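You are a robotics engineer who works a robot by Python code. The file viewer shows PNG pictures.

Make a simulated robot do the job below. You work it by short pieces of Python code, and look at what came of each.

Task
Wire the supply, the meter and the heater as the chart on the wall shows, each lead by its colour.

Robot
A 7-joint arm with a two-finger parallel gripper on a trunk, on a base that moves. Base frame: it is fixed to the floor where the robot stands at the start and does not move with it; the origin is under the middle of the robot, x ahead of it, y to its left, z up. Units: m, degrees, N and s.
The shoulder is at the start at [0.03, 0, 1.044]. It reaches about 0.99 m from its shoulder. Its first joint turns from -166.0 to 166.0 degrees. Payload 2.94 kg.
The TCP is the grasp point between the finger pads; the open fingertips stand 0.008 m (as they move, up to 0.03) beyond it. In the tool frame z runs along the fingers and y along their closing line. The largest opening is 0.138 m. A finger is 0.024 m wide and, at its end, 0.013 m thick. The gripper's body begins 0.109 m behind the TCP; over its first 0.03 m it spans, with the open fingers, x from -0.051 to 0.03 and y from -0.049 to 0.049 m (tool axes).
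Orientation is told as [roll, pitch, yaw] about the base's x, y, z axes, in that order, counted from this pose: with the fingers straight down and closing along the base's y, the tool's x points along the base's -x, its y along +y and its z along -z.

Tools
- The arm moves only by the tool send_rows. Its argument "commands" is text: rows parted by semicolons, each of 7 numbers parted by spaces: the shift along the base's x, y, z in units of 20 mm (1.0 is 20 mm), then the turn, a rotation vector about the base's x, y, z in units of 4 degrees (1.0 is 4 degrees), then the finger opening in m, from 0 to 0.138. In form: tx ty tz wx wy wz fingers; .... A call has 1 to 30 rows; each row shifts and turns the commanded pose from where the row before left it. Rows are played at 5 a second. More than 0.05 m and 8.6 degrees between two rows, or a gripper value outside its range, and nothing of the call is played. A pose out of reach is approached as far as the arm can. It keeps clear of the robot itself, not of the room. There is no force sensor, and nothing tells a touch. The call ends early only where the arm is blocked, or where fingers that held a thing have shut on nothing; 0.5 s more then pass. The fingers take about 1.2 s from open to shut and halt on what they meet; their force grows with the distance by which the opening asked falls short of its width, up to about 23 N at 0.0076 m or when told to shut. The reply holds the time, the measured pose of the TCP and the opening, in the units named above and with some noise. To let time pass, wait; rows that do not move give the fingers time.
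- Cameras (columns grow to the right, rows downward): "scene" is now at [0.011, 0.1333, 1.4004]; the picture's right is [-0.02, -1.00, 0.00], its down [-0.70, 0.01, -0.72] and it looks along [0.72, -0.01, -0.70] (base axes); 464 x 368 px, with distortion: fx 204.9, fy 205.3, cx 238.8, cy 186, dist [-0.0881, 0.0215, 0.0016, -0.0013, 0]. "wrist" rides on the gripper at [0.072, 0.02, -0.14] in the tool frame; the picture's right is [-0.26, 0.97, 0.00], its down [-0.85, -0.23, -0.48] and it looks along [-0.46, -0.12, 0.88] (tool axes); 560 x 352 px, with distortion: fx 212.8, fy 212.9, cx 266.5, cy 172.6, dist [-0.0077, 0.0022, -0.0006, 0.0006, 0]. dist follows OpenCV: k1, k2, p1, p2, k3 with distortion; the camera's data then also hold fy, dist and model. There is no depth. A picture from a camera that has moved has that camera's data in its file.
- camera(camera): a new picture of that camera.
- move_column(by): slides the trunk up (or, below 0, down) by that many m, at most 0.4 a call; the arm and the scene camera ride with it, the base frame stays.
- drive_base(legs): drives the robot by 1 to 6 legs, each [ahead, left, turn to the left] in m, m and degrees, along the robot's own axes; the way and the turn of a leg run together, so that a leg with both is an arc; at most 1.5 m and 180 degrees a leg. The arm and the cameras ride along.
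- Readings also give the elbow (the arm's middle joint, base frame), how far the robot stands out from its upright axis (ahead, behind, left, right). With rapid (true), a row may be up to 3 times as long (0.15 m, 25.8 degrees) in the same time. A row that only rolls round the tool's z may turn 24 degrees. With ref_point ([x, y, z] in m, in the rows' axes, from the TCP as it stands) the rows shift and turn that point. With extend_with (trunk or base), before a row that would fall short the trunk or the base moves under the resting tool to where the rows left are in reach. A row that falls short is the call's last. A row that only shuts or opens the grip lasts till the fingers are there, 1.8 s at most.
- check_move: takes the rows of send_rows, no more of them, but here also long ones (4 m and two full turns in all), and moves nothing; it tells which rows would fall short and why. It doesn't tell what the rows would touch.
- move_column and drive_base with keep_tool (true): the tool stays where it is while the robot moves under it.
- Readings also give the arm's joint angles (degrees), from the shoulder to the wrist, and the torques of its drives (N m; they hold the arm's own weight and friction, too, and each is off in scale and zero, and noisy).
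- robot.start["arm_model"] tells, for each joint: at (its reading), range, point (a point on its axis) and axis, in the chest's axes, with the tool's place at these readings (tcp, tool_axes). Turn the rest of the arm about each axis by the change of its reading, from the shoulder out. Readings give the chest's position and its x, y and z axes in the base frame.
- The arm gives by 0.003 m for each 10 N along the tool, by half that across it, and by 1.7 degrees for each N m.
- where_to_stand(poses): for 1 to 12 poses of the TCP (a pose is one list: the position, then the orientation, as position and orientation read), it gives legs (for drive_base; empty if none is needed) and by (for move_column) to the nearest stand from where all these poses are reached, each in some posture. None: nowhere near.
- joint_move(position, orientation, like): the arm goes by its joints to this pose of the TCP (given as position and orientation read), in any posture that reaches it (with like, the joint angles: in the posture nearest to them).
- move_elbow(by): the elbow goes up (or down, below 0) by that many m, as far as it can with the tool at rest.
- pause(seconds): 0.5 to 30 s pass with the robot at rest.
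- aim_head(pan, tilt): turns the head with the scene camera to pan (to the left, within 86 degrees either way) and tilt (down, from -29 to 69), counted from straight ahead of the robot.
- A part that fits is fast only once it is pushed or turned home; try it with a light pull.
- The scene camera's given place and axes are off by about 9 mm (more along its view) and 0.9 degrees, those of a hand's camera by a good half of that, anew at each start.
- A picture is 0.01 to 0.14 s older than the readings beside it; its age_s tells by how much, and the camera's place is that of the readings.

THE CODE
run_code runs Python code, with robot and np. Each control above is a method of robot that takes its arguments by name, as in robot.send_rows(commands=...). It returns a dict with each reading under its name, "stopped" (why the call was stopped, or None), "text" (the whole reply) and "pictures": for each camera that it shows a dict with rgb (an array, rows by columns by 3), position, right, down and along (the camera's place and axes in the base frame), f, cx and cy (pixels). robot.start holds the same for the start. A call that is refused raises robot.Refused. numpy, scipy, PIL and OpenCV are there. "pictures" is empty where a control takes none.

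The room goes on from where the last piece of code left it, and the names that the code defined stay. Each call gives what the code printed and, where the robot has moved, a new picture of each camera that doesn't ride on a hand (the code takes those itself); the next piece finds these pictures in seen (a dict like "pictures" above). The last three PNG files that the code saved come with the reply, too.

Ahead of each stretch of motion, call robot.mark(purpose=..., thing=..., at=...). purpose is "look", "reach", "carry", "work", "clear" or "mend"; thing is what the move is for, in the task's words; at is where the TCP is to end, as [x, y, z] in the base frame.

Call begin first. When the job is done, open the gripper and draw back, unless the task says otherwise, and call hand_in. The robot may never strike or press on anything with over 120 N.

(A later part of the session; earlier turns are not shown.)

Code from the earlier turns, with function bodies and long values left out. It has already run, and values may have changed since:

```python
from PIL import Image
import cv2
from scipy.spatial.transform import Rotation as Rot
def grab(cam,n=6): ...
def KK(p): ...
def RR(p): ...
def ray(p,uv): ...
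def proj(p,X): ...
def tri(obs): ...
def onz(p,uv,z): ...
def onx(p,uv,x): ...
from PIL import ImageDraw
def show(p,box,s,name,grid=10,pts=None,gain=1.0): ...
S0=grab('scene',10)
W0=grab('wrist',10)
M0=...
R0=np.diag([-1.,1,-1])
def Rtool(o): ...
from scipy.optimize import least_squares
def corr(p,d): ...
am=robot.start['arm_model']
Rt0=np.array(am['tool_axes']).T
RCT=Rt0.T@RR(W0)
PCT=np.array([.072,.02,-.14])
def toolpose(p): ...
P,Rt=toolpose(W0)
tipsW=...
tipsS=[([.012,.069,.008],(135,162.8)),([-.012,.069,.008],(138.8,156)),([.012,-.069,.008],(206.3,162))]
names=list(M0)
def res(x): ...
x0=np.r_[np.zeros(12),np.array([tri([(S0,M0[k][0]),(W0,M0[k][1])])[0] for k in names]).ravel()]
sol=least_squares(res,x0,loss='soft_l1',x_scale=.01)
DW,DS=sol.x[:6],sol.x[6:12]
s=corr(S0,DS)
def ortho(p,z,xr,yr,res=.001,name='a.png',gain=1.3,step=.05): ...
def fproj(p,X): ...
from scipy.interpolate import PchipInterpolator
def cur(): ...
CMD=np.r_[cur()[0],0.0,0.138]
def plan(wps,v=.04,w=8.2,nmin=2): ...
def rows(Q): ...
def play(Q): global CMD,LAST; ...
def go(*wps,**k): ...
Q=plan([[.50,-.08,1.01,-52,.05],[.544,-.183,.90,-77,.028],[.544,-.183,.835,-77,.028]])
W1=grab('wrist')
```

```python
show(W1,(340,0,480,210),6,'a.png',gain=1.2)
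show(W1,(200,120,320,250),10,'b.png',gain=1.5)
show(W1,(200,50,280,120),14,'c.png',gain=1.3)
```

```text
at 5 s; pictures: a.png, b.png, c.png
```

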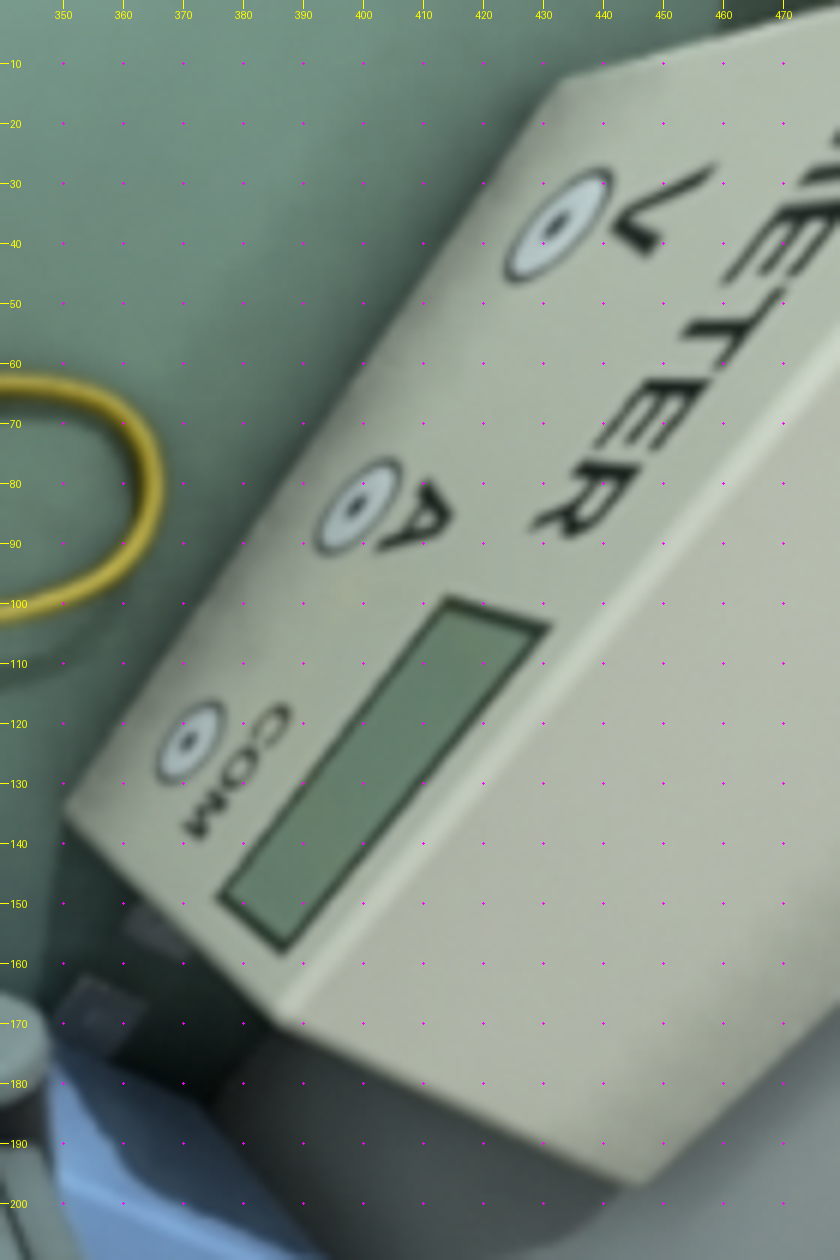

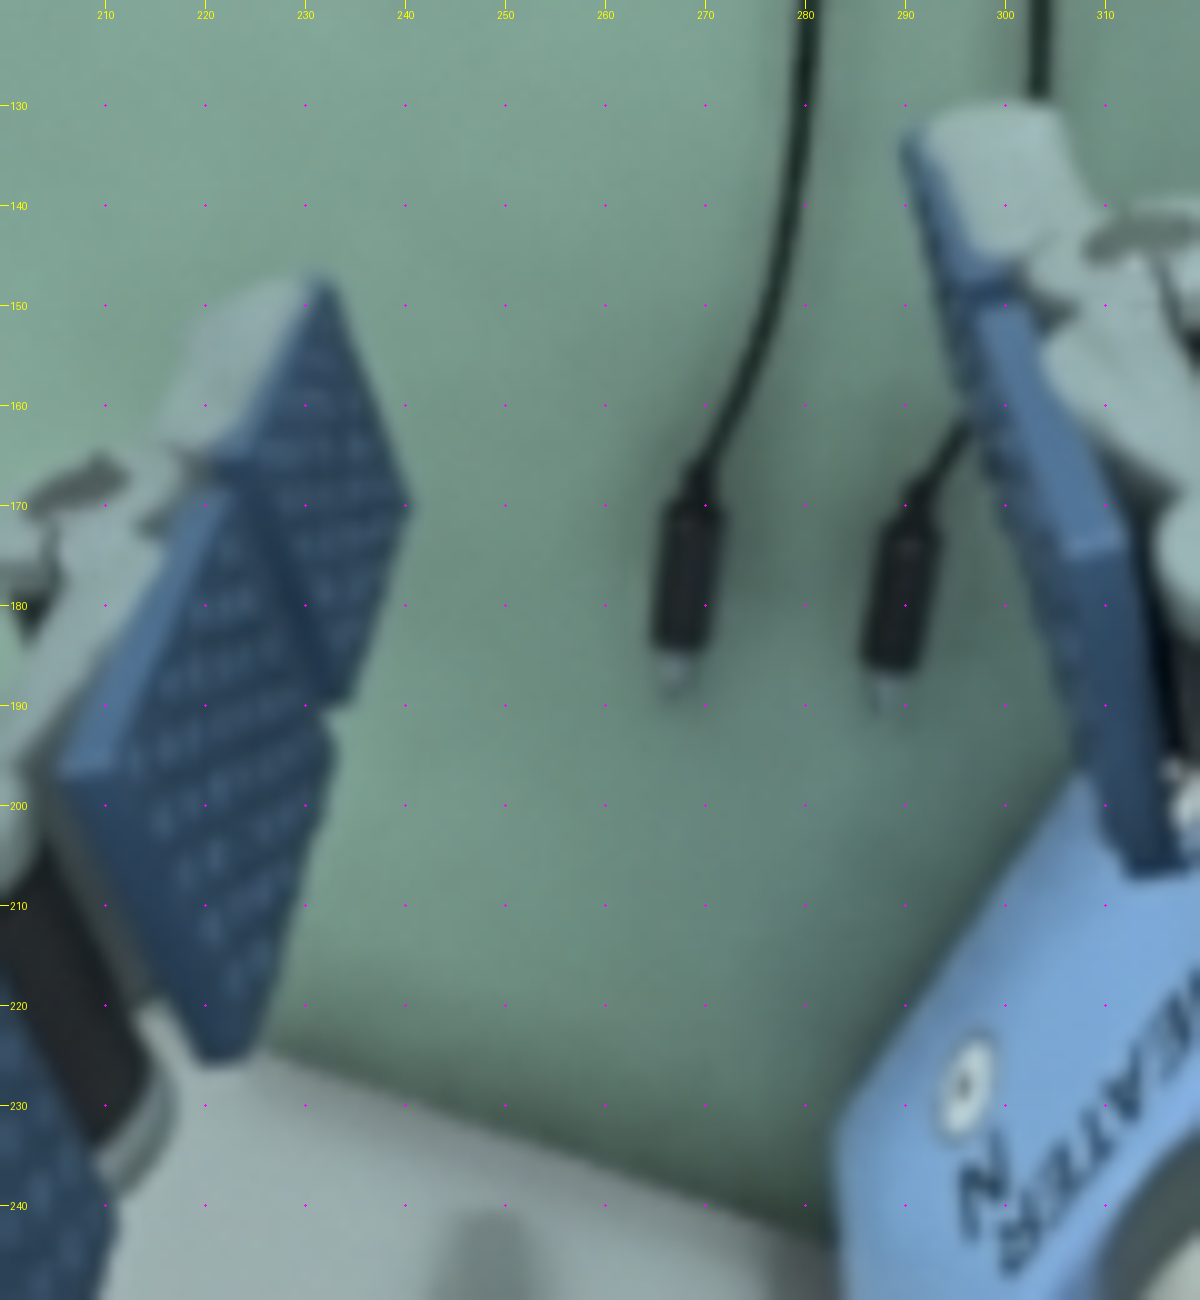

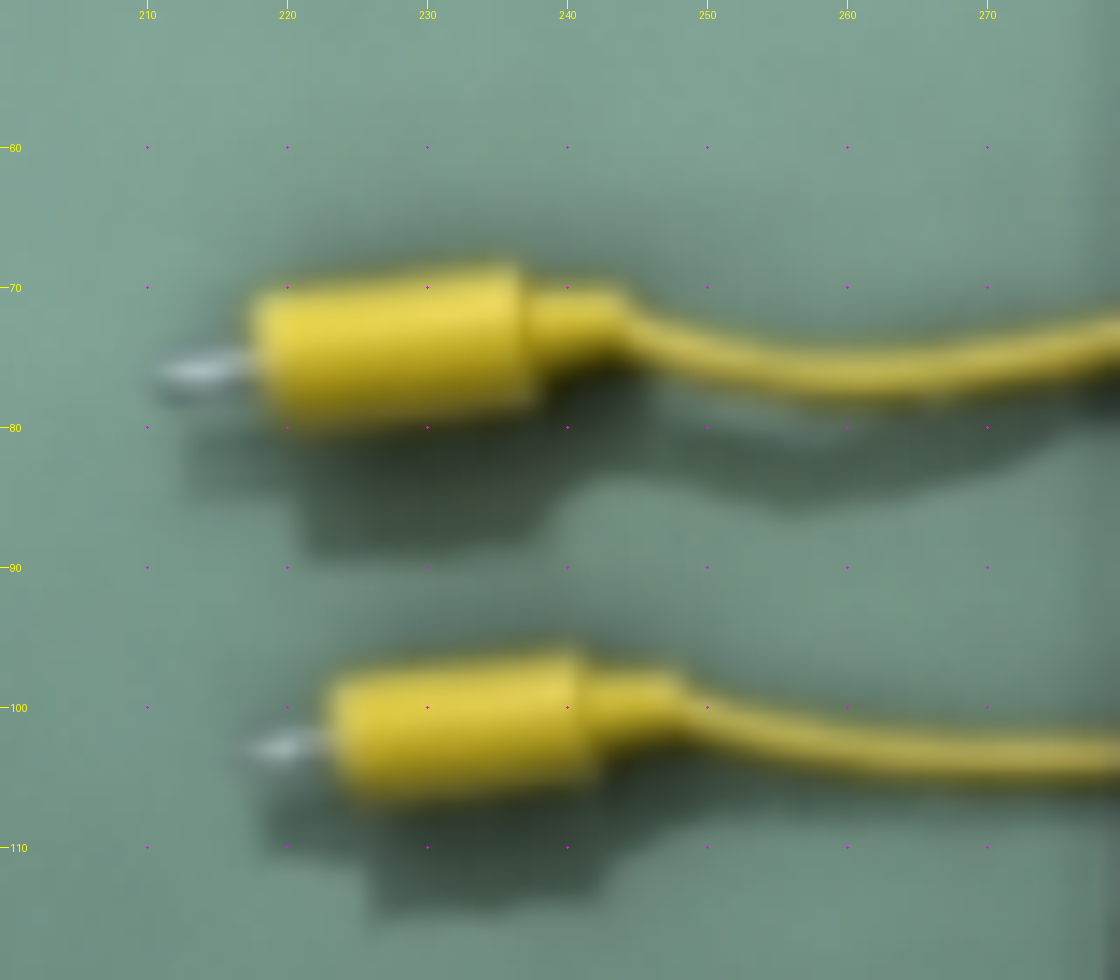

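```python
PIC={'S0':S0,'W0':W0,'W1':W1}
OBS=[]
def add(pic,d,sig=.4):
    for k,uv in d.items():
        OBS[:]=[o for o in OBS if not(o[0]==pic and o[1]==k)];OBS.append((pic,k,np.array(uv,float),sig))
for k,(a,b) in M0.items():
    if k=='tabFL':continue
    sg=.3 if k.isupper() else .6
    add('S0',{k:a},sg);add('W0',{k:b},sg)
add('S0',{'L':(304.3,180),'N':(322.4,180.4),'d1':(259.3,171),'d2':(259.6,164.1),'d3':(277.7,164.5),'d4':(276.5,171.1),'b1':(306,194.2),'b2':(311.8,200.9)},.5)
add('W0',{'d1':(212.3,241.6),'d2':(211.4,242.2),'d3':(186.8,246.3),'d4':(190,237.3)},.5);add('W0',{'d1':(213.8,233.4)},.5)
add('W1',{'V':(432.2,37.2),'A':(398.8,84.1),'COM':(370.9,123.1),'N':(295.9,228.1)},.25)
add('W1',{'d1':(413.6,98.6),'d2':(431.2,103.6),'d3':(386.6,158.6),'d4':(375.3,148.9),'y1':(227.7,74.2),'y2':(232.7,101.3),'b1':(289.5,178.8),'b2':(268,177),'mFLb':(432.7,12.5),'mFRb':(349.7,134.5)},.6)
TIPS=[('W0',t[0],t[1],'o138',uv) for t,uv in tipsW]+[('S0',t[0],t[1],'o138',uv) for t,uv in tipsS]
TIPS+=[('W1',.012,-.025,'o50',(232.3,147)),('W1',-.012,-.025,'o50',(240.7,170)),('W1',.012,.025,'o50',(289.6,132.7))]
TOOL={'S0':toolpose(W0)}
ZG=[(['GND','NEG','POS','V','A','COM'],.0003),(['r1','r2','y1','y2','b1','b2'],.0005),(['sFLb','sFRb','mFLb','mFRb'],.0005),(['sFLt','sFRt','mFLt','mFRt','mBLt','mBRt'],.001),(['L','N'],.0002),(['d1','d4'],.0003),(['d2','d3'],.0003)]
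PT={}
def ba(verbose=True):
    global DW,DS,PT,TZ,PD
    nm=sorted({o[1] for o in OBS});tz=sorted({t[3] for t in TIPS});pn=[k for k in PIC if k[0]=='W']
    X0=[]
    for k in nm:
        ob=[(corr(PIC[o[0]],DW if o[0][0]=='W' else DS),o[2]) for o in OBS if o[1]==k]
        X0.append(PT[k] if k in PT else tri(ob)[0] if len(ob)>1 else onz(*ob[0],.84))
    by={p:([nm.index(o[1]) for o in OBS if o[0]==p],np.array([o[2] for o in OBS if o[0]==p]),np.array([o[3] for o in OBS if o[0]==p])) for p in PIC}
    n1=12+len(tz);n2=n1+6*len(pn)
    def res(x,det=False):
        dw,ds=x[:6],x[6:12];Z=dict(zip(tz,x[12:n1]));pd=dict(zip(pn,x[n1:n2].reshape(-1,6)));A=x[n2:].reshape(-1,3);X=dict(zip(nm,A));r=[]
        C={k:corr(p,dw+pd[k] if k[0]=='W' else ds) for k,p in PIC.items()}
        for p,(i,uv,sg) in by.items():
            if not i:continue
            e=fproj(C[p],A[i])-uv;r+=list((e/sg[:,None]).ravel())
            if det:print(p,'rms %.2f'%np.sqrt((e**2).mean()),{nm[j]:np.round(q,1).tolist() for j,q,s in zip(i,e,sg) if abs(q).max()>2*s})
        for p,a,b,k,uv in TIPS:
            P,R=TOOL[p] if p in TOOL else toolpose(PIC[p]);e=fproj(corr(PIC[p],dw) if p[0]=='W' else C[p],P+R@[a,b,Z[k]])[0]-uv;r+=list(e/.7)
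            if det and abs(e).max()>1:print('tip',p,a,b,e)
        r+=list(dw[:3]/.003)+list(dw[3:]/.006)+list(ds[:3]/.007)+list(ds[3:]/.012)+[(Z['o138']-.008)/.0007]
        for k in pn:r+=list(pd[k][:3]/.0002)+list(pd[k][3:]/.0007)
        for g,s in ZG:
            z=np.array([X[k][2] for k in g if k in X]);r+=list((z-z.mean())/s)
        for b in('sFL','sFR','mFL','mFR'): r+=list((X[b+'b']-X[b+'t'])[:2]/.001)
        return np.array(r)
    sol=least_squares(res,np.r_[DW,DS,[.02]*len(tz),np.zeros(6*len(pn)),np.ravel(X0)],loss='soft_l1',x_scale=.01)
    x=sol.x;DW,DS=x[:6],x[6:12];TZ=dict(zip(tz,x[12:n1]));PT=dict(zip(nm,x[n2:].reshape(-1,3)));PD=dict(zip(pn,x[n1:n2].reshape(-1,6)))
    sd=np.sqrt(np.diag(np.linalg.pinv(sol.jac.T@sol.jac)))
    res(x,True);print('cost',sol.cost,'DW',DW,'+-',sd[:6],'\nDS',DS,TZ)
    for k,s in zip(nm,sd[n2:].reshape(-1,3)):
        if verbose or k.isupper():print(k,PT[k],s)
    return sol
ba();print(PD)
```

```text
S0 rms 0.23 {}
W0 rms 0.14 {}
W1 rms 0.12 {}
cost 12.954994746953483 DW [ 0.0016  0.0016 -0.0005 -0.0052  0.003  -0.0121] +- [0.0006 0.0008 0.0009 0.0033 0.0027 0.0038] 
DS [ 0.0031 -0.0093 -0.0071  0.0099  0.0199 -0.0036] {'o138': np.float64(0.008136266393149995), 'o50': np.float64(0.029994866952490082)}
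A [0.6514 0.0314 0.8384] [0.0016 0.0011 0.0019]
COM [ 0.6496 -0.0281  0.8384] [0.0015 0.001  0.0019]
GND [0.661  0.3406 0.8384] [0.0028 0.0015 0.0019]
L [ 0.6481 -0.18    0.8347] [0.0063 0.004  0.0054]
N [ 0.6453 -0.2603  0.8347] [0.0031 0.0044 0.0053]
NEG [0.6589 0.281  0.8384] [0.0026 0.0014 0.0019]
POS [0.6571 0.2212 0.8385] [0.0025 0.0013 0.0019]
V [0.6531 0.0913 0.8385] [0.0016 0.0012 0.0019]
b1 [ 0.5936 -0.1793  0.8042] [0.0018 0.002  0.0024]
b2 [ 0.555  -0.1923  0.8042] [0.0016 0.002  0.0024]
d1 [0.6505 0.0192 0.887 ] [0.0021 0.0011 0.0027]
d2 [0.6504 0.0194 0.9184] [0.002  0.001  0.0024]
d3 [ 0.6487 -0.0513  0.9183] [0.002  0.0011 0.0024]
d4 [ 0.6487 -0.0516  0.8869] [0.0021 0.0012 0.0027]
mBLt [0.7521 0.1235 0.9265] [0.0039 0.0022 0.0023]
mBRt [ 0.7468 -0.0657  0.9266] [0.0036 0.003  0.0023]
mFLb [0.6553 0.1255 0.8   ] [0.0021 0.0015 0.0024]
mFLt [0.6554 0.1258 0.9265] [0.0022 0.0015 0.0021]
mFRb [ 0.6501 -0.0614  0.8001] [0.0019 0.0015 0.0025]
mFRt [ 0.65   -0.0615  0.9264] [0.002  0.0017 0.0022]
r1 [0.4995 0.3433 0.8042] [0.0029 0.0018 0.0025]
r2 [0.4622 0.3355 0.8042] [0.0026 0.0017 0.0025]
sFLb [0.664  0.374  0.8001] [0.0034 0.0018 0.0025]
sFLt [0.6639 0.3741 0.9264] [0.0034 0.0017 0.0022]
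sFRb [0.6578 0.188  0.8001] [0.0029 0.0016 0.0025]
sFRt [0.6577 0.1879 0.9264] [0.0028 0.0015 0.0022]
y1 [ 0.4293 -0.0546  0.8042] [0.0011 0.001  0.0024]
y2 [ 0.449  -0.0883  0.8042] [0.0011 0.0012 0.0024]
{'W0': array([ 0.    ,  0.    ,  0.    , -0.0001,  0.0001, -0.0002]), 'W1': array([-0.    , -0.    ,  0.    ,  0.0001, -0.0001,  0.0001])}
at 5 s; pictures: none, as the robot has not moved
```

```python
w=corr(W1,DW)
a=onz(w,(268.9,170),.804);b=onz(w,(267.2,184.5),.804);print(a,b,np.degrees(np.arctan2(*(b-a)[1::-1])))
a=onz(w,(290.6,172),.804);b=onz(w,(288.3,186.5),.804);print(a,b,np.degrees(np.arctan2(*(b-a)[1::-1])))
for uv in [(210,76.3),(218.5,75.2),(237.3,73.2),(244.5,72.7),(227.3,69),(228.3,79.6)]:print(onz(w,uv,.804))
go([.555,-.191,.868,-75,.030])
W2=grab('wrist');S2=grab('scene')
show(W2,(0,0,560,352),2.5,'a.png',grid=20,gain=1.2)
show(W2,(210,70,320,200),9,'b.png',gain=1.4)
```

```text
[ 0.5506 -0.1776  0.804 ] [ 0.5604 -0.2077  0.804 ] -72.02013657700702
[ 0.5892 -0.1653  0.804 ] [ 0.5994 -0.1955  0.804 ] -71.2632472038068
[ 0.4058 -0.0682  0.804 ]
[ 0.417  -0.0617  0.804 ]
[ 0.4418 -0.0479  0.804 ]
[ 0.4514 -0.043   0.804 ]
[ 0.4264 -0.0485  0.804 ]
[ 0.4324 -0.0616  0.804 ]
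t 6.5 cmd [  0.555  -0.191   0.868 -75.      0.03 ] is [ 0.5564 -0.1893  0.8677] [  0.12  -0.15 -74.98] w 0.0304 
  q [28.9, 38.8, 13.3, 85.7, -10.1, 56.6, 62.1] tq [-2.2, -19.27, 1.42, -7.49, 0.07, 0.09, -0.16] elbow [0.2542, -0.1158, 1.3042] chest [-0.0001, -0.0006, 1.0443]
at 7 s; pictures: scene, a.png, b.png
```

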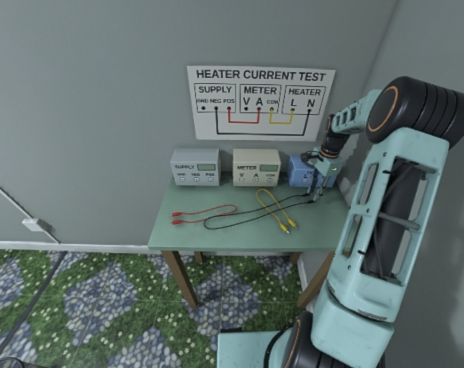

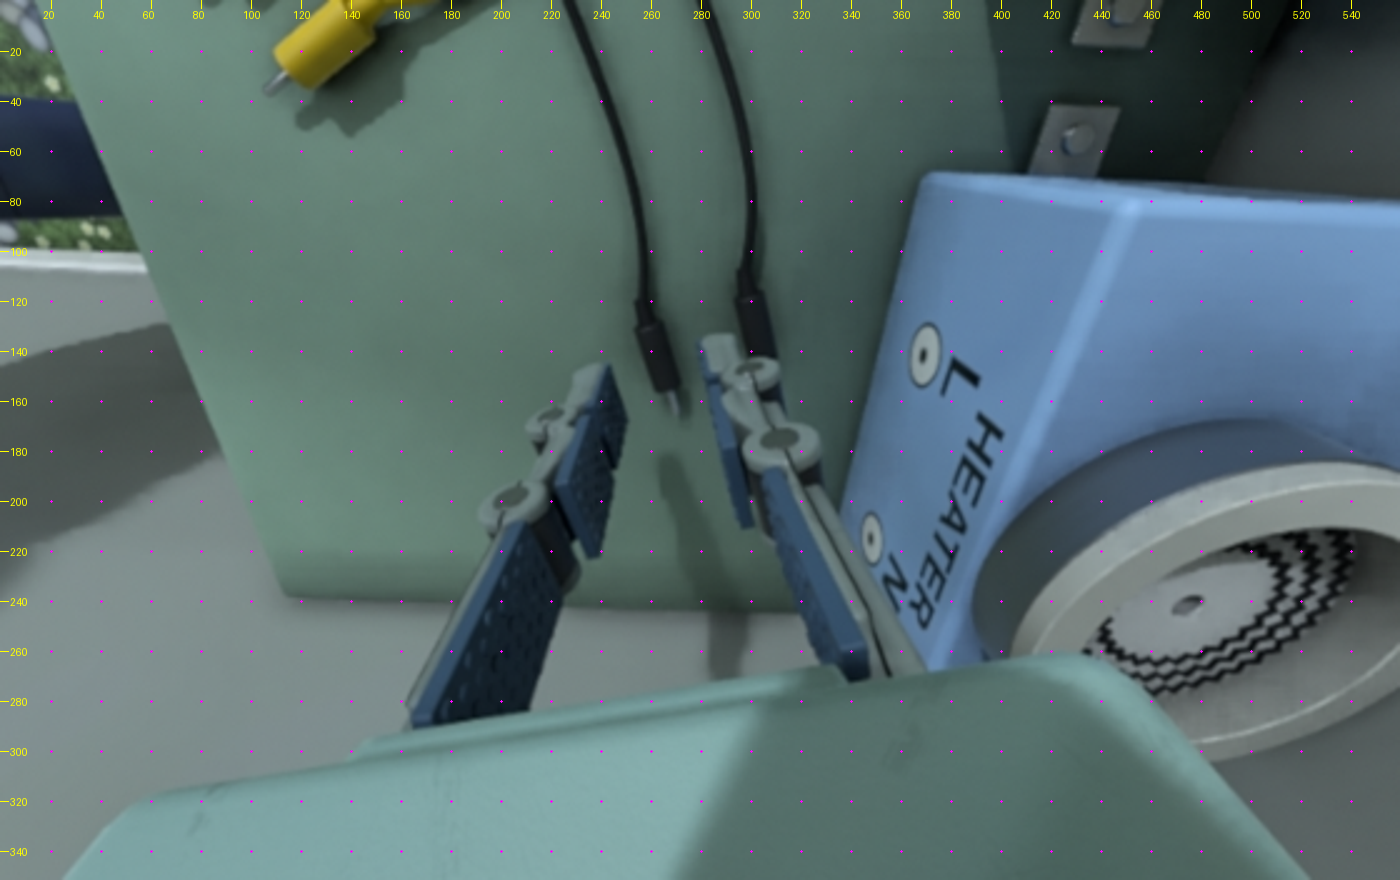

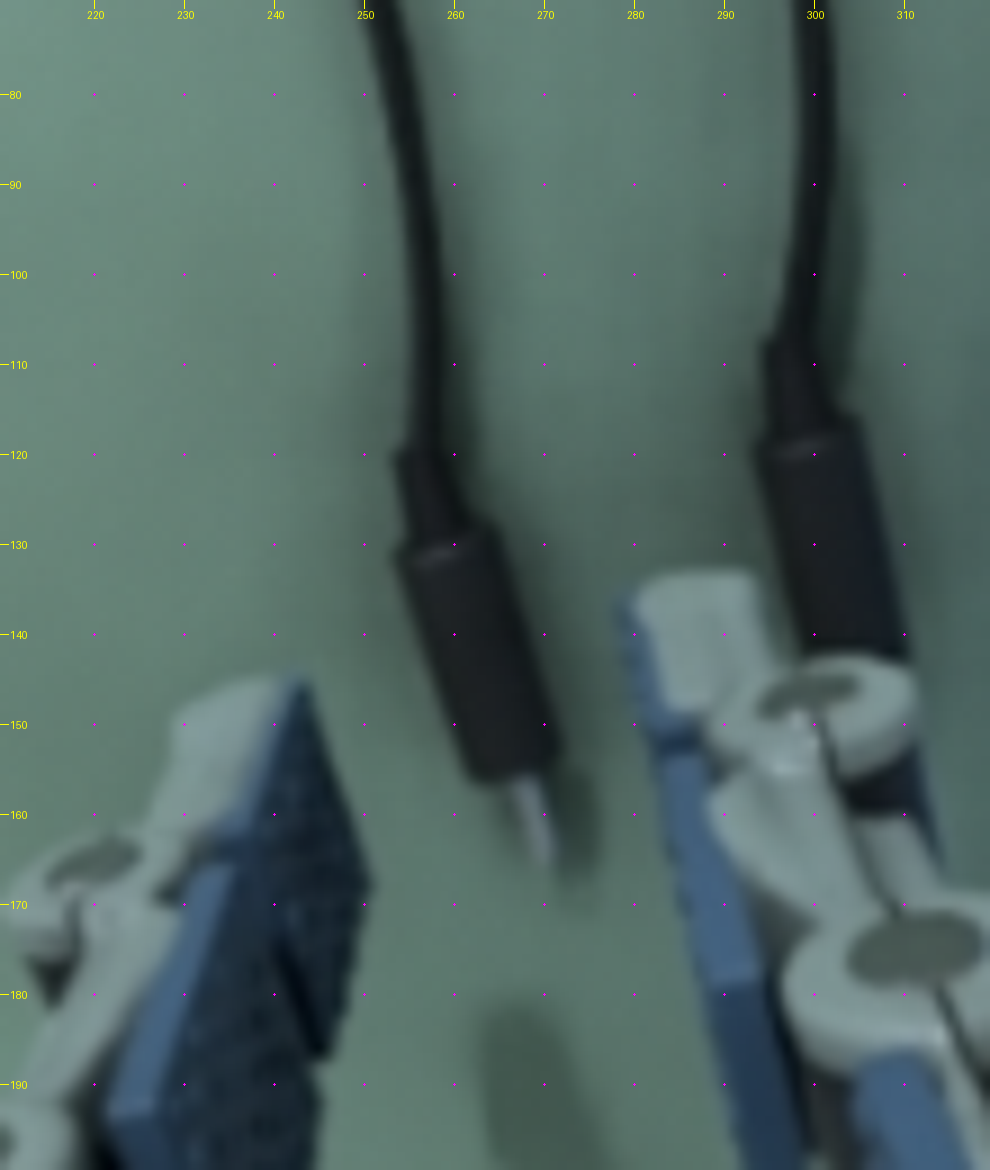

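```python
from scipy.ndimage import gaussian_filter
FY=-1.8
def sockfit(p,uv,X,mask=None,rad=None,out=None,Rm=.0135):
    c=corr(p,DW);a=np.radians(FY);n=np.array([np.cos(a),np.sin(a),0]);e=np.array([-np.sin(a),np.cos(a),0])
    o,d=ray(c,uv);X=o+d*((X-o)@n)/(d@n)
    th=np.linspace(0,6.28,30);b=fproj(c,X+Rm*(np.outer(np.cos(th),e)+np.outer(np.sin(th),[0,0,1])))
    u0,v0=np.maximum(np.floor(b.min(0)).astype(int)-3,0);u1,v1=np.minimum(np.ceil(b.max(0)).astype(int)+4,[560,352]);ss=5
    U,V=np.meshgrid(u0+(np.arange((u1-u0)*ss)-2)/ss,v0+(np.arange((v1-v0)*ss)-2)/ss)
    x=cv2.undistortPoints(np.c_[U.ravel(),V.ravel()][:,None],KK(c),np.array(c['dist']))[:,0]
    D=np.c_[x,np.ones(len(x))]@RR(c).T;Q=o+D*(((X-o)@n)/(D@n))[:,None]-X
    Y=(Q@e).reshape(U.shape)*1e3;Z=Q[:,2].reshape(U.shape)*1e3
    I=p['rgb'][v0:v1,u0:u1];m=np.hypot(Y,Z)[2::ss,2::ss]<Rm*1e3
    if mask is not None:m&=mask(U[2::ss,2::ss],V[2::ss,2::ss])
    def f(t,full=False):
        r=np.hypot(Y-t[0],Z-t[1]);rr=t[3:6] if rad is None else rad
        B=[gaussian_filter(1/(1+np.exp(np.clip((r-q)/.08,-40,40))),abs(t[2])*ss)[2::ss,2::ss] for q in rr]
        B=np.stack(B+[np.ones(m.shape),Y[2::ss,2::ss],Z[2::ss,2::ss]],-1);k=np.linalg.lstsq(B[m],I[m],rcond=None)[0]
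        return B@k if full else (B[m]@k-I[m]).ravel()
    s=least_squares(f,[0.01,0.01,.7]+([2.1,8.5,9.8] if rad is None else []),diff_step=None,loss='soft_l1',f_scale=4)
    Xc=X+(s.x[0]*e+[0,0,s.x[1]])*1e-3;r=fproj(c,Xc)[0]
    print('  fit',np.round(r,2),np.round(s.x,2),'rms %.1f'%np.sqrt((s.fun**2).mean()),Xc)
    return r
PIC['W2']=W2
for pic,k,uv in [('W1','V',(432.2,37.2)),('W1','A',(398.8,84.1)),('W1','COM',(370.9,123.1)),('W2','L',(368.7,141.7)),('W2','N',(348,214.6))]:
    add(pic,{k:sockfit(PIC[pic],uv,PT[k])},.15)
show(W2,(330,110,400,240),9,'a.png',gain=1.2,pts=[o[2] for o in OBS if o[0]=='W2'])
show(W2,(95,0,175,60),12,'b.png',gain=1.2)
```

```text
fit [432.32  37.31] [-0.16  0.39  0.7   2.77 11.08  9.55] rms 3.2 [0.6531 0.0911 0.8388]
  fit [399.01  84.09] [ 0.07  0.43  0.7   2.73 11.13  9.6 ] rms 2.9 [0.6514 0.0315 0.8391]
  fit [371.07 123.3 ] [-0.1   0.74  0.74  2.61 11.07  9.28] rms 2.8 [ 0.6496 -0.0282  0.8394]
  fit [369.09 141.79] [0.17 0.7  0.54 2.65 9.15 9.15] rms 8.7 [ 0.6481 -0.1803  0.8335]
  fit [348.1  215.08] [-0.24  0.49  0.73  2.75 10.55 10.55] rms 4.2 [ 0.6453 -0.2615  0.8343]
at 7 s; pictures: a.png, b.png
```

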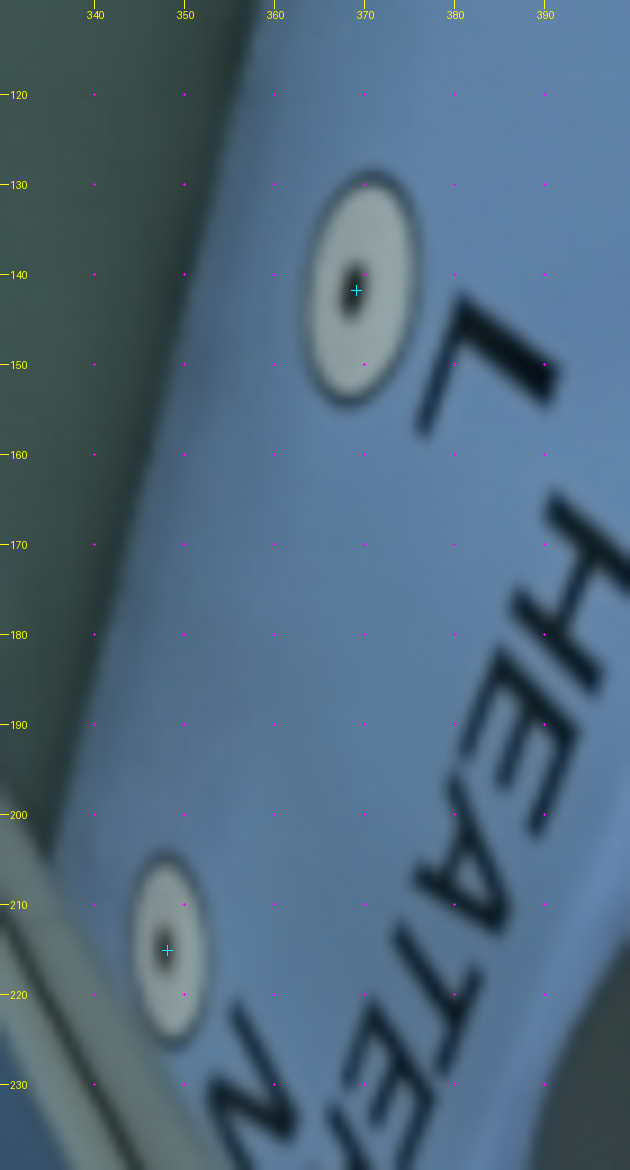

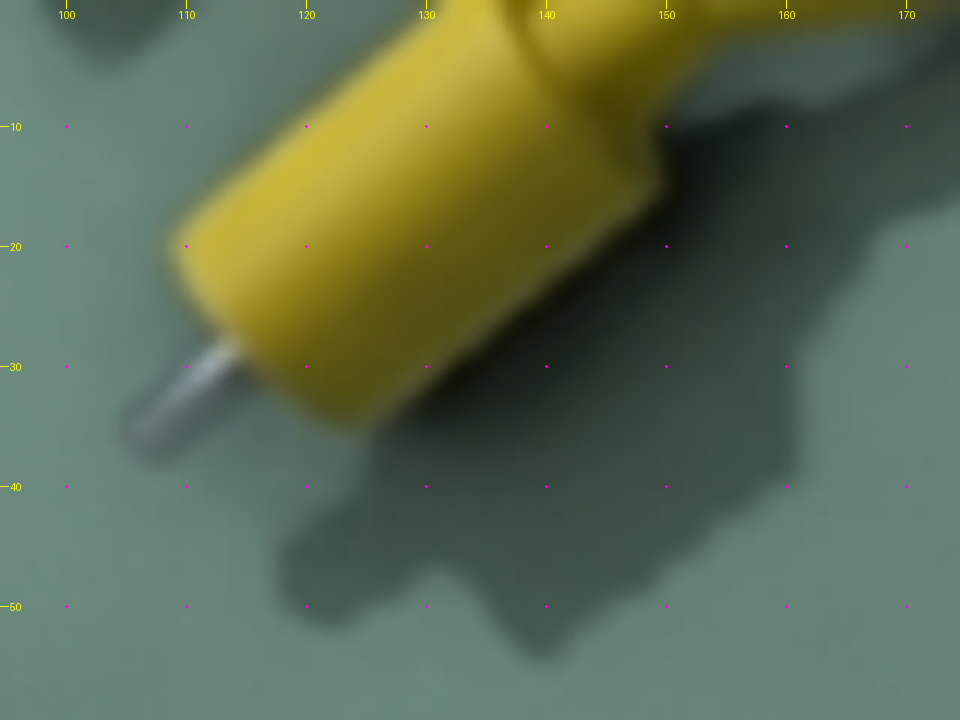

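```python
RAD=[2.7,9.6,11.1]
def addsock(pic,ks,sig=.15,masks={}):
    for k in ks:
        uv=ks[k] if isinstance(ks,dict) else fproj(corr(PIC[pic],DW),PT[k])[0]
        print(pic,k,end='');add(pic,{k:sockfit(PIC[pic],uv,PT[k],rad=RAD,mask=masks.get(k))},sig)
addsock('W2',{'L':(369,141.7),'N':(348.2,215)});addsock('W1',['N'],.2);addsock('W0',['GND','NEG','POS','V','A','COM'],.2)
add('W2',{'b2':(262.6,141.9),'y2':(128.6,17.4)},.5)
add('W2',{'y2t':(106.3,36.3)},.6);add('W1',{'y2t':(216.6,103.2)},.6)
TIPS+=[('W2',.012,-.015,'o30',(243,144.8)),('W2',-.012,-.015,'o30',(250.8,167.8)),('W2',.012,.015,'o30',(277.8,136))]
ba();
def plugparts(c,yaw,pit=0,L=.028,r=.007,lp=.014,lb=.011):
    R=Rot.from_euler('yz',[-pit,yaw],degrees=True).as_matrix();th=np.linspace(0,2*np.pi,33)
    ring=lambda x,r:c+np.c_[np.full(33,x),r*np.cos(th),r*np.sin(th)]@R.T
    return [np.vstack([ring(-L/2,r),ring(L/2,r)]),np.vstack([ring(-L/2-lb,.0037),ring(-L/2,.0042)]),np.vstack([ring(L/2,.002),ring(L/2+lp-.001,.002),ring(L/2+lp,.001)])]
def overlay(p,box,s,name,parts,gain=1.4,pts=None):
    show(p,box,s,name,gain=gain,pts=pts);im=Image.open(name);d=ImageDraw.Draw(im);c=corr(p,DW)
    for q in parts:
        h=cv2.convexHull(fproj(c,q).astype(np.float32))[:,0];h=(h-[int(box[0]),int(box[1])]+.5)*s
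        d.line([tuple(v) for v in np.vstack([h,h[:1]])],fill=(0,255,255))
    im.save(name)
overlay(W2,(235,110,295,175),14,'a.png',plugparts(PT['b2'],-72))
overlay(W1,(250,155,305,200),14,'b.png',plugparts(PT['b2'],-72)+plugparts(PT['b1'],-71))
overlay(W2,(95,0,175,60),12,'c.png',plugparts(PT['y2'],-151))
```

```text
W2 L  fit [369.21 141.76] [0.08 0.38 0.64] rms 6.1 [ 0.6481 -0.1802  0.8337]
W2 N  fit [348.06 215.07] [-0.29 -0.23  0.65] rms 4.8 [ 0.6453 -0.2615  0.8342]
W1 N  fit [296.07 228.21] [0.59 0.96 0.73] rms 2.8 [ 0.6453 -0.2597  0.8356]
W0 GND  fit [326.65 202.56] [0.31 0.15 0.74] rms 6.2 [0.661  0.3409 0.8386]
W0 NEG  fit [305.39 206.5 ] [-0.12  1.22  0.79] rms 3.5 [0.6589 0.2809 0.8397]
W0 POS  fit [284.63 209.92] [0.1  0.17 0.64] rms 3.5 [0.6571 0.2213 0.8386]
W0 V  fit [241.12 217.58] [0.47 0.27 0.7 ] rms 5.2 [0.6531 0.0917 0.8387]
W0 A  fit [221.64 220.89] [ 0.14 -0.27  0.78] rms 2.3 [0.6514 0.0315 0.8382]
W0 COM  fit [202.84 224.2 ] [ 0.35 -0.19  0.8 ] rms 3.0 [ 0.6496 -0.0277  0.8382]
S0 rms 0.25 {}
W0 rms 0.13 {}
W1 rms 0.13 {}
W2 rms 0.05 {}
cost 15.553619447681456 DW [ 0.0018  0.0015 -0.0005 -0.0055  0.0016 -0.0116] +- [0.0004 0.0006 0.0009 0.0021 0.002  0.0029] 
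DS [ 0.0028 -0.009  -0.0072  0.0102  0.0206 -0.0031] {'o138': np.float64(0.008135845912245443), 'o30': np.float64(0.029050116402664607), 'o50': np.float64(0.03007347386495252)}
A [0.6517 0.0311 0.8381] [0.0011 0.0007 0.0016]
COM [ 0.65   -0.0286  0.838 ] [0.0011 0.0007 0.0017]
GND [0.6616 0.3405 0.8381] [0.0021 0.0011 0.0017]
L [ 0.6469 -0.1793  0.8362] [0.002  0.0015 0.004 ]
N [ 0.6443 -0.2598  0.8362] [0.002  0.0033 0.004 ]
NEG [0.6602 0.2806 0.8381] [0.0019 0.001  0.0017]
POS [0.6578 0.2208 0.8381] [0.0018 0.0009 0.0017]
V [0.6534 0.0909 0.8381] [0.0012 0.0008 0.0016]
b1 [ 0.5937 -0.1801  0.8034] [0.0014 0.0015 0.0016]
b2 [ 0.5549 -0.1926  0.8034] [0.0006 0.0009 0.0016]
d1 [0.6501 0.0188 0.8873] [0.0019 0.0008 0.0025]
d2 [0.65   0.019  0.9187] [0.0017 0.0008 0.0022]
d3 [ 0.6482 -0.0516  0.9187] [0.0018 0.001  0.0022]
d4 [ 0.6482 -0.0519  0.8873] [0.0019 0.0011 0.0025]
mBLt [0.7519 0.123  0.9267] [0.0036 0.0019 0.0022]
mBRt [ 0.7466 -0.0662  0.9268] [0.0034 0.0027 0.0022]
mFLb [0.6551 0.1249 0.8002] [0.0017 0.0011 0.0024]
mFLt [0.6552 0.1253 0.9267] [0.0019 0.0012 0.0021]
mFRb [ 0.6498 -0.0618  0.8003] [0.0017 0.0012 0.0024]
mFRt [ 0.6497 -0.0619  0.9266] [0.0018 0.0014 0.0021]
r1 [0.5    0.3431 0.8034] [0.0022 0.0016 0.0016]
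r2 [0.4626 0.3353 0.8034] [0.0021 0.0015 0.0016]
sFLb [0.6639 0.3735 0.8003] [0.0028 0.0015 0.0024]
sFLt [0.6638 0.3736 0.9266] [0.0028 0.0015 0.0022]
sFRb [0.6576 0.1875 0.8003] [0.0025 0.0014 0.0024]
sFRt [0.6575 0.1874 0.9266] [0.0025 0.0013 0.0022]
y1 [ 0.429  -0.055   0.8034] [0.0009 0.0009 0.0016]
y2 [ 0.449  -0.0893  0.8033] [0.0007 0.0005 0.0015]
y2t [ 0.426  -0.1021  0.8021] [0.0011 0.0006 0.002 ]
at 7 s; pictures: a.png, b.png, c.png
```

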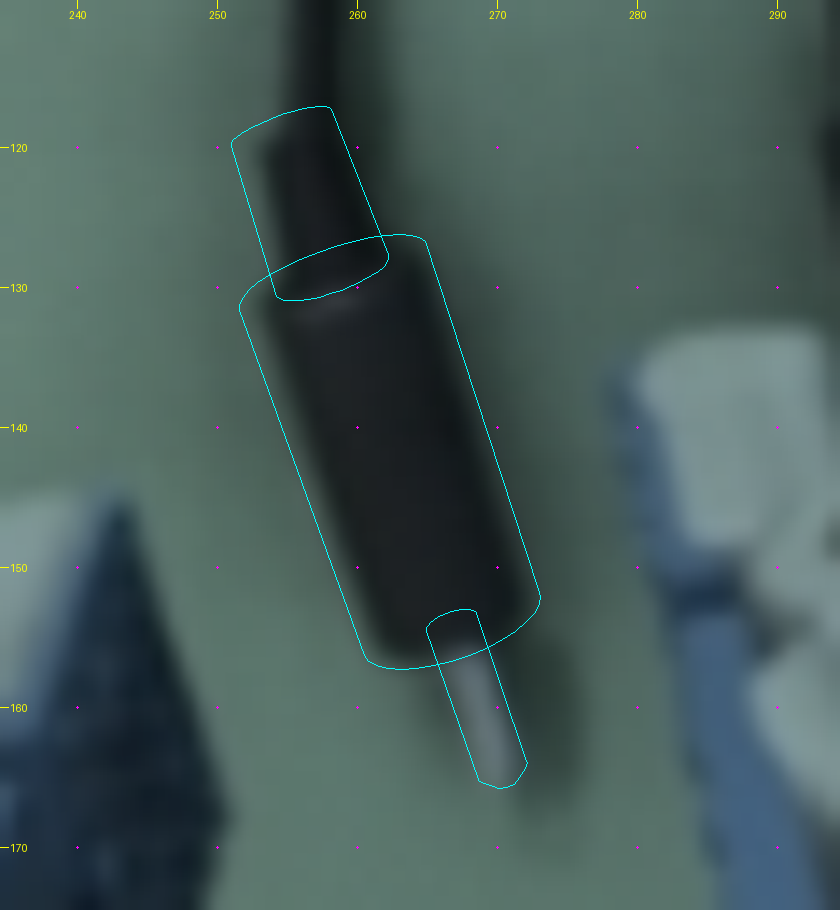

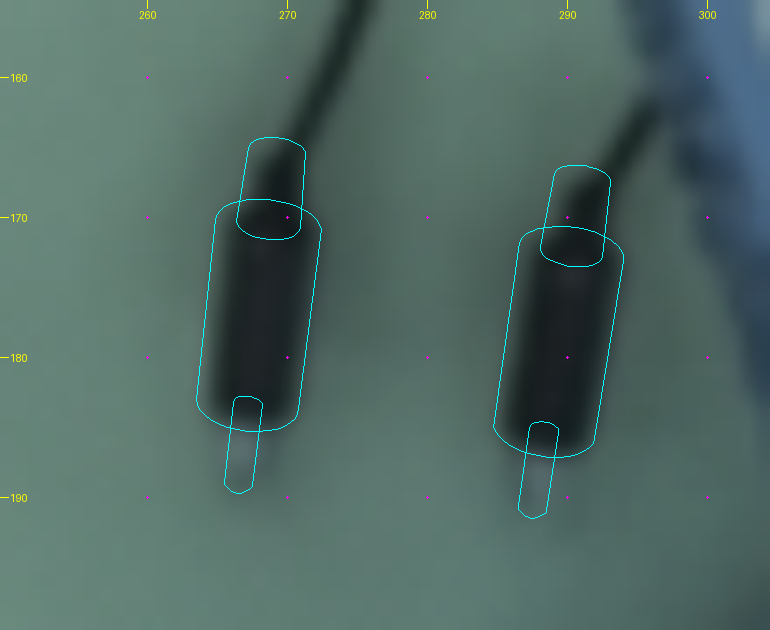

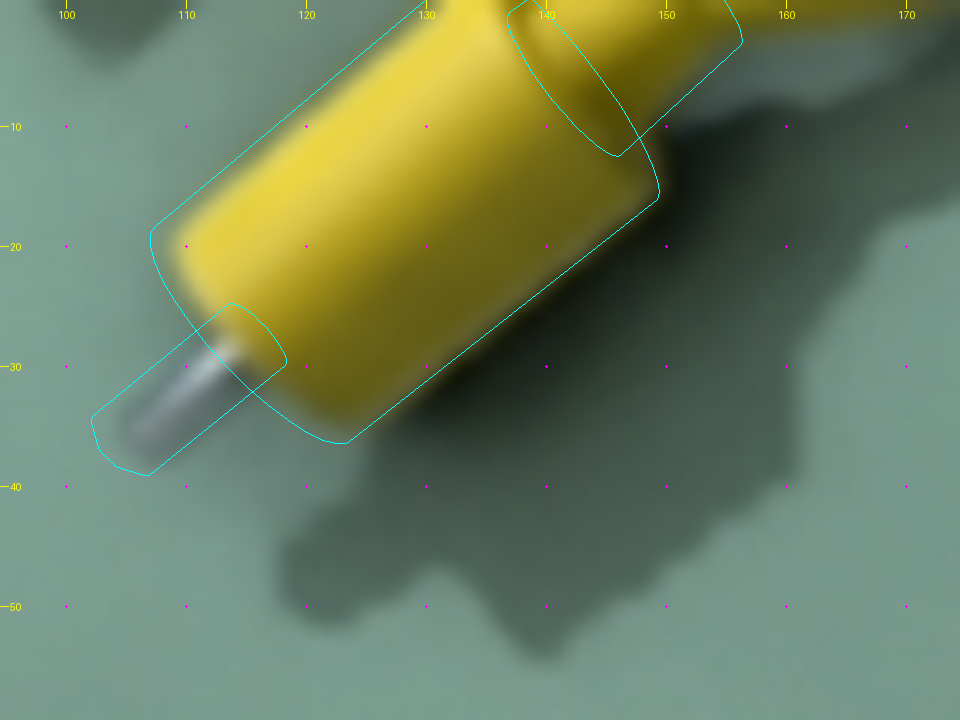

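```python
def toolcam(p):
    q=dict(p);q['position']=PCT.copy();q['right'],q['down'],q['along']=RCT.T;return q
tc=corr(toolcam(W2),DW)
def sym(a,b):
    s=least_squares(lambda x:np.r_[fproj(tc,x)[0]-a,fproj(tc,x*[1,-1,1])[0]-b],[.012,.03,0]);return s.x,s.fun
print(sym((299.5,146.5),(219.7,165.5)));print(sym((311.3,175),(204,198.3)))
print(sym((398.5,138.3),(137.5,198.8)));print(sym((455,171.8),(93.3,245.5)))
```

```text
(array([ 0.0122,  0.0292, -0.0041]), array([ 0.0052,  0.0217, -0.0054, -0.0228]))
(array([ 0.0122,  0.03  , -0.0444]), array([-0.0184, -0.084 ,  0.0196,  0.0897]))
(array([ 0.0119,  0.0834, -0.0254]), array([ 0.0829,  0.3618, -0.0969, -0.4247]))
(array([ 0.0116,  0.0848, -0.0653]), array([ 0.0169,  0.0823, -0.0207, -0.1029]))
at 7 s; pictures: none, as the robot has not moved
```

```python
def sync():
    global CMD
    P,o=cur();CMD[:3]=P;CMD[3]+=(o[2]-CMD[3]+180)%360-180
def ux(y): return np.array([np.cos(np.radians(y)),np.sin(np.radians(y)),0])
sync()
g=PT['b2']-.0045*ux(-72)
robot.mark(purpose='reach',thing='black lead, first plug',at=[g[0],g[1],.8255])
go([g[0],g[1],.8255,-72,.020],v=.025)
W3=grab('wrist')
KB=dict(L=.027,r=.0057,lp=.0135,lb=.01)
overlay(W3,(215,105,315,205),10,'a.png',plugparts(PT['b2'],-72,**KB))
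show(W3,(0,0,560,352),2.5,'b.png',grid=20,gain=1.2,pts=fproj(corr(W3,DW),[PT['L'],PT['N']]))
```

```text
t 7.8 cmd [  0.5535  -0.1883   0.8255 -72.       0.02  ] is [ 0.5527 -0.1874  0.8291] [  0.    -0.16 -72.14] w 0.0192 
  q [29.7, 41.8, 14.5, 88.0, -12.4, 51.6, 61.1] tq [-1.36, -15.15, 1.19, -5.43, -0.08, -0.06, -0.12] elbow [0.2647, -0.1266, 1.2921] chest [-0.0004, -0.0007, 1.0458]
at 8 s; pictures: scene, a.png, b.png
```

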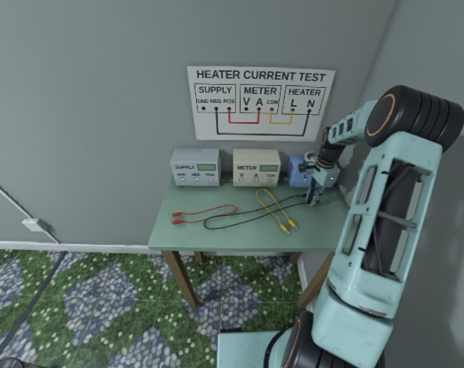

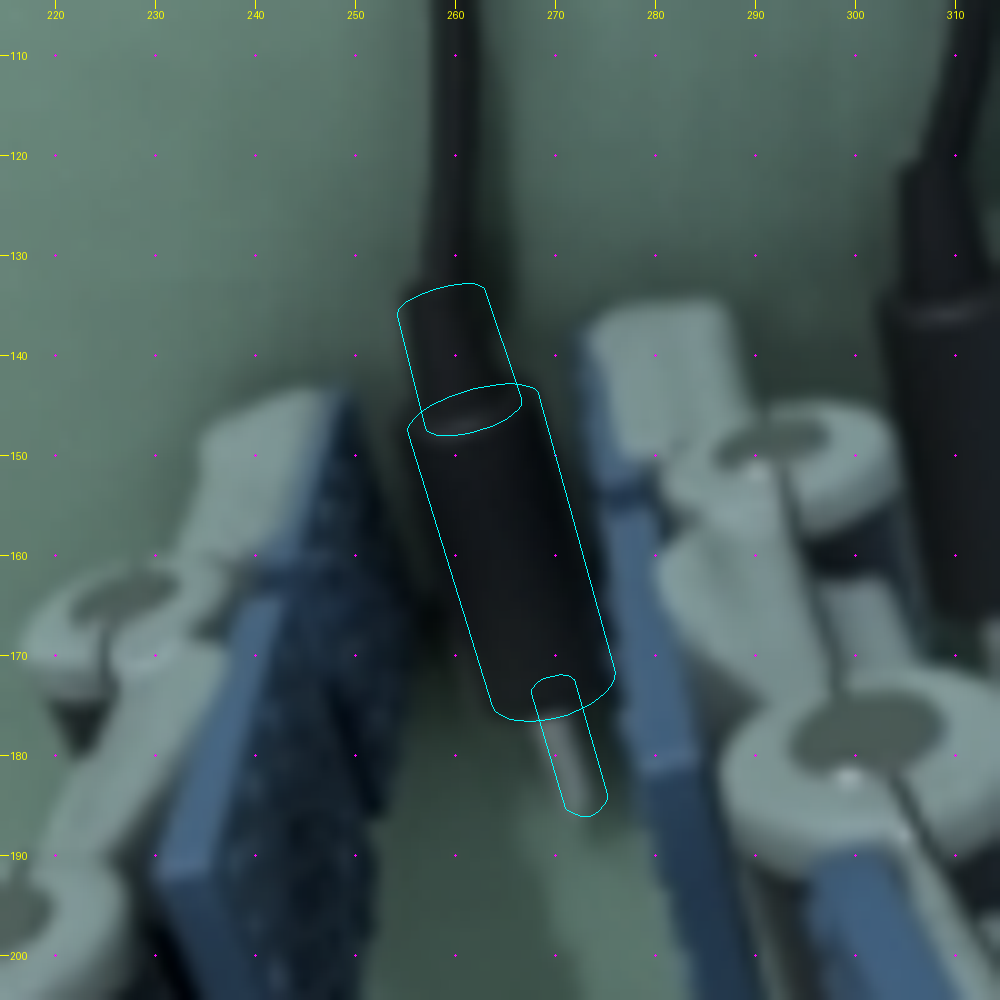

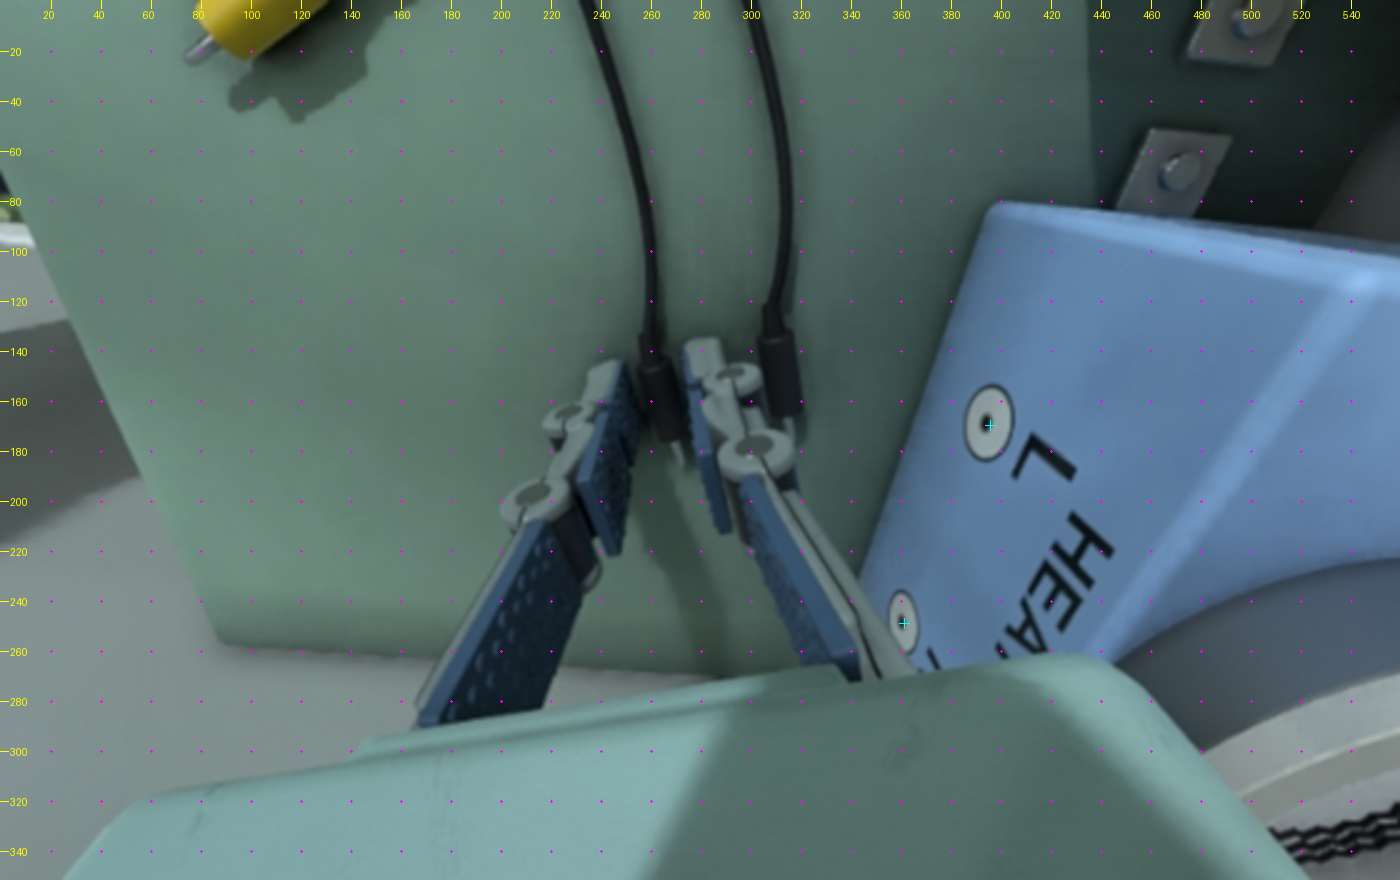

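```python
def grip(wd,dz=0):
    a=CMD.copy();a[4]=wd;a[2]+=dz
    return play(np.array([CMD,a,a]))
grip(0,.0028)
W4=grab('wrist')
PIC['W3']=W3;addsock('W3',['L','N']);add('W3',{'y2t':(74.5,23)},1)
show(W4,(215,105,315,205),10,'a.png',gain=1.8)
show(W3,(60,0,140,60),10,'b.png',gain=1.3)
show(W3,(280,105,340,190),12,'c.png',gain=1.8)
```

```text
t 8.2 cmd [  0.5535  -0.1883   0.8283 -72.       0.    ] is [ 0.5528 -0.188   0.8286] [  0.07  -0.05 -72.16] w 0.0128 
  q [29.8, 41.8, 14.5, 88.1, -12.4, 51.6, 61.0] tq [-1.33, -20.05, 1.51, -7.48, -0.01, 0.19, -0.13] elbow [0.2647, -0.1266, 1.2921] chest [0.0001, -0.0002, 1.0451]
W3 L  fit [394.39 168.79] [-0.1  -1.69  0.62] rms 8.0 [ 0.6469 -0.1794  0.8345]
W3 N  fit [360.49 248.28] [-0.7  -1.32  0.6 ] rms 6.5 [ 0.6442 -0.2605  0.8349]
at 8 s; pictures: scene, a.png, b.png, c.png
```

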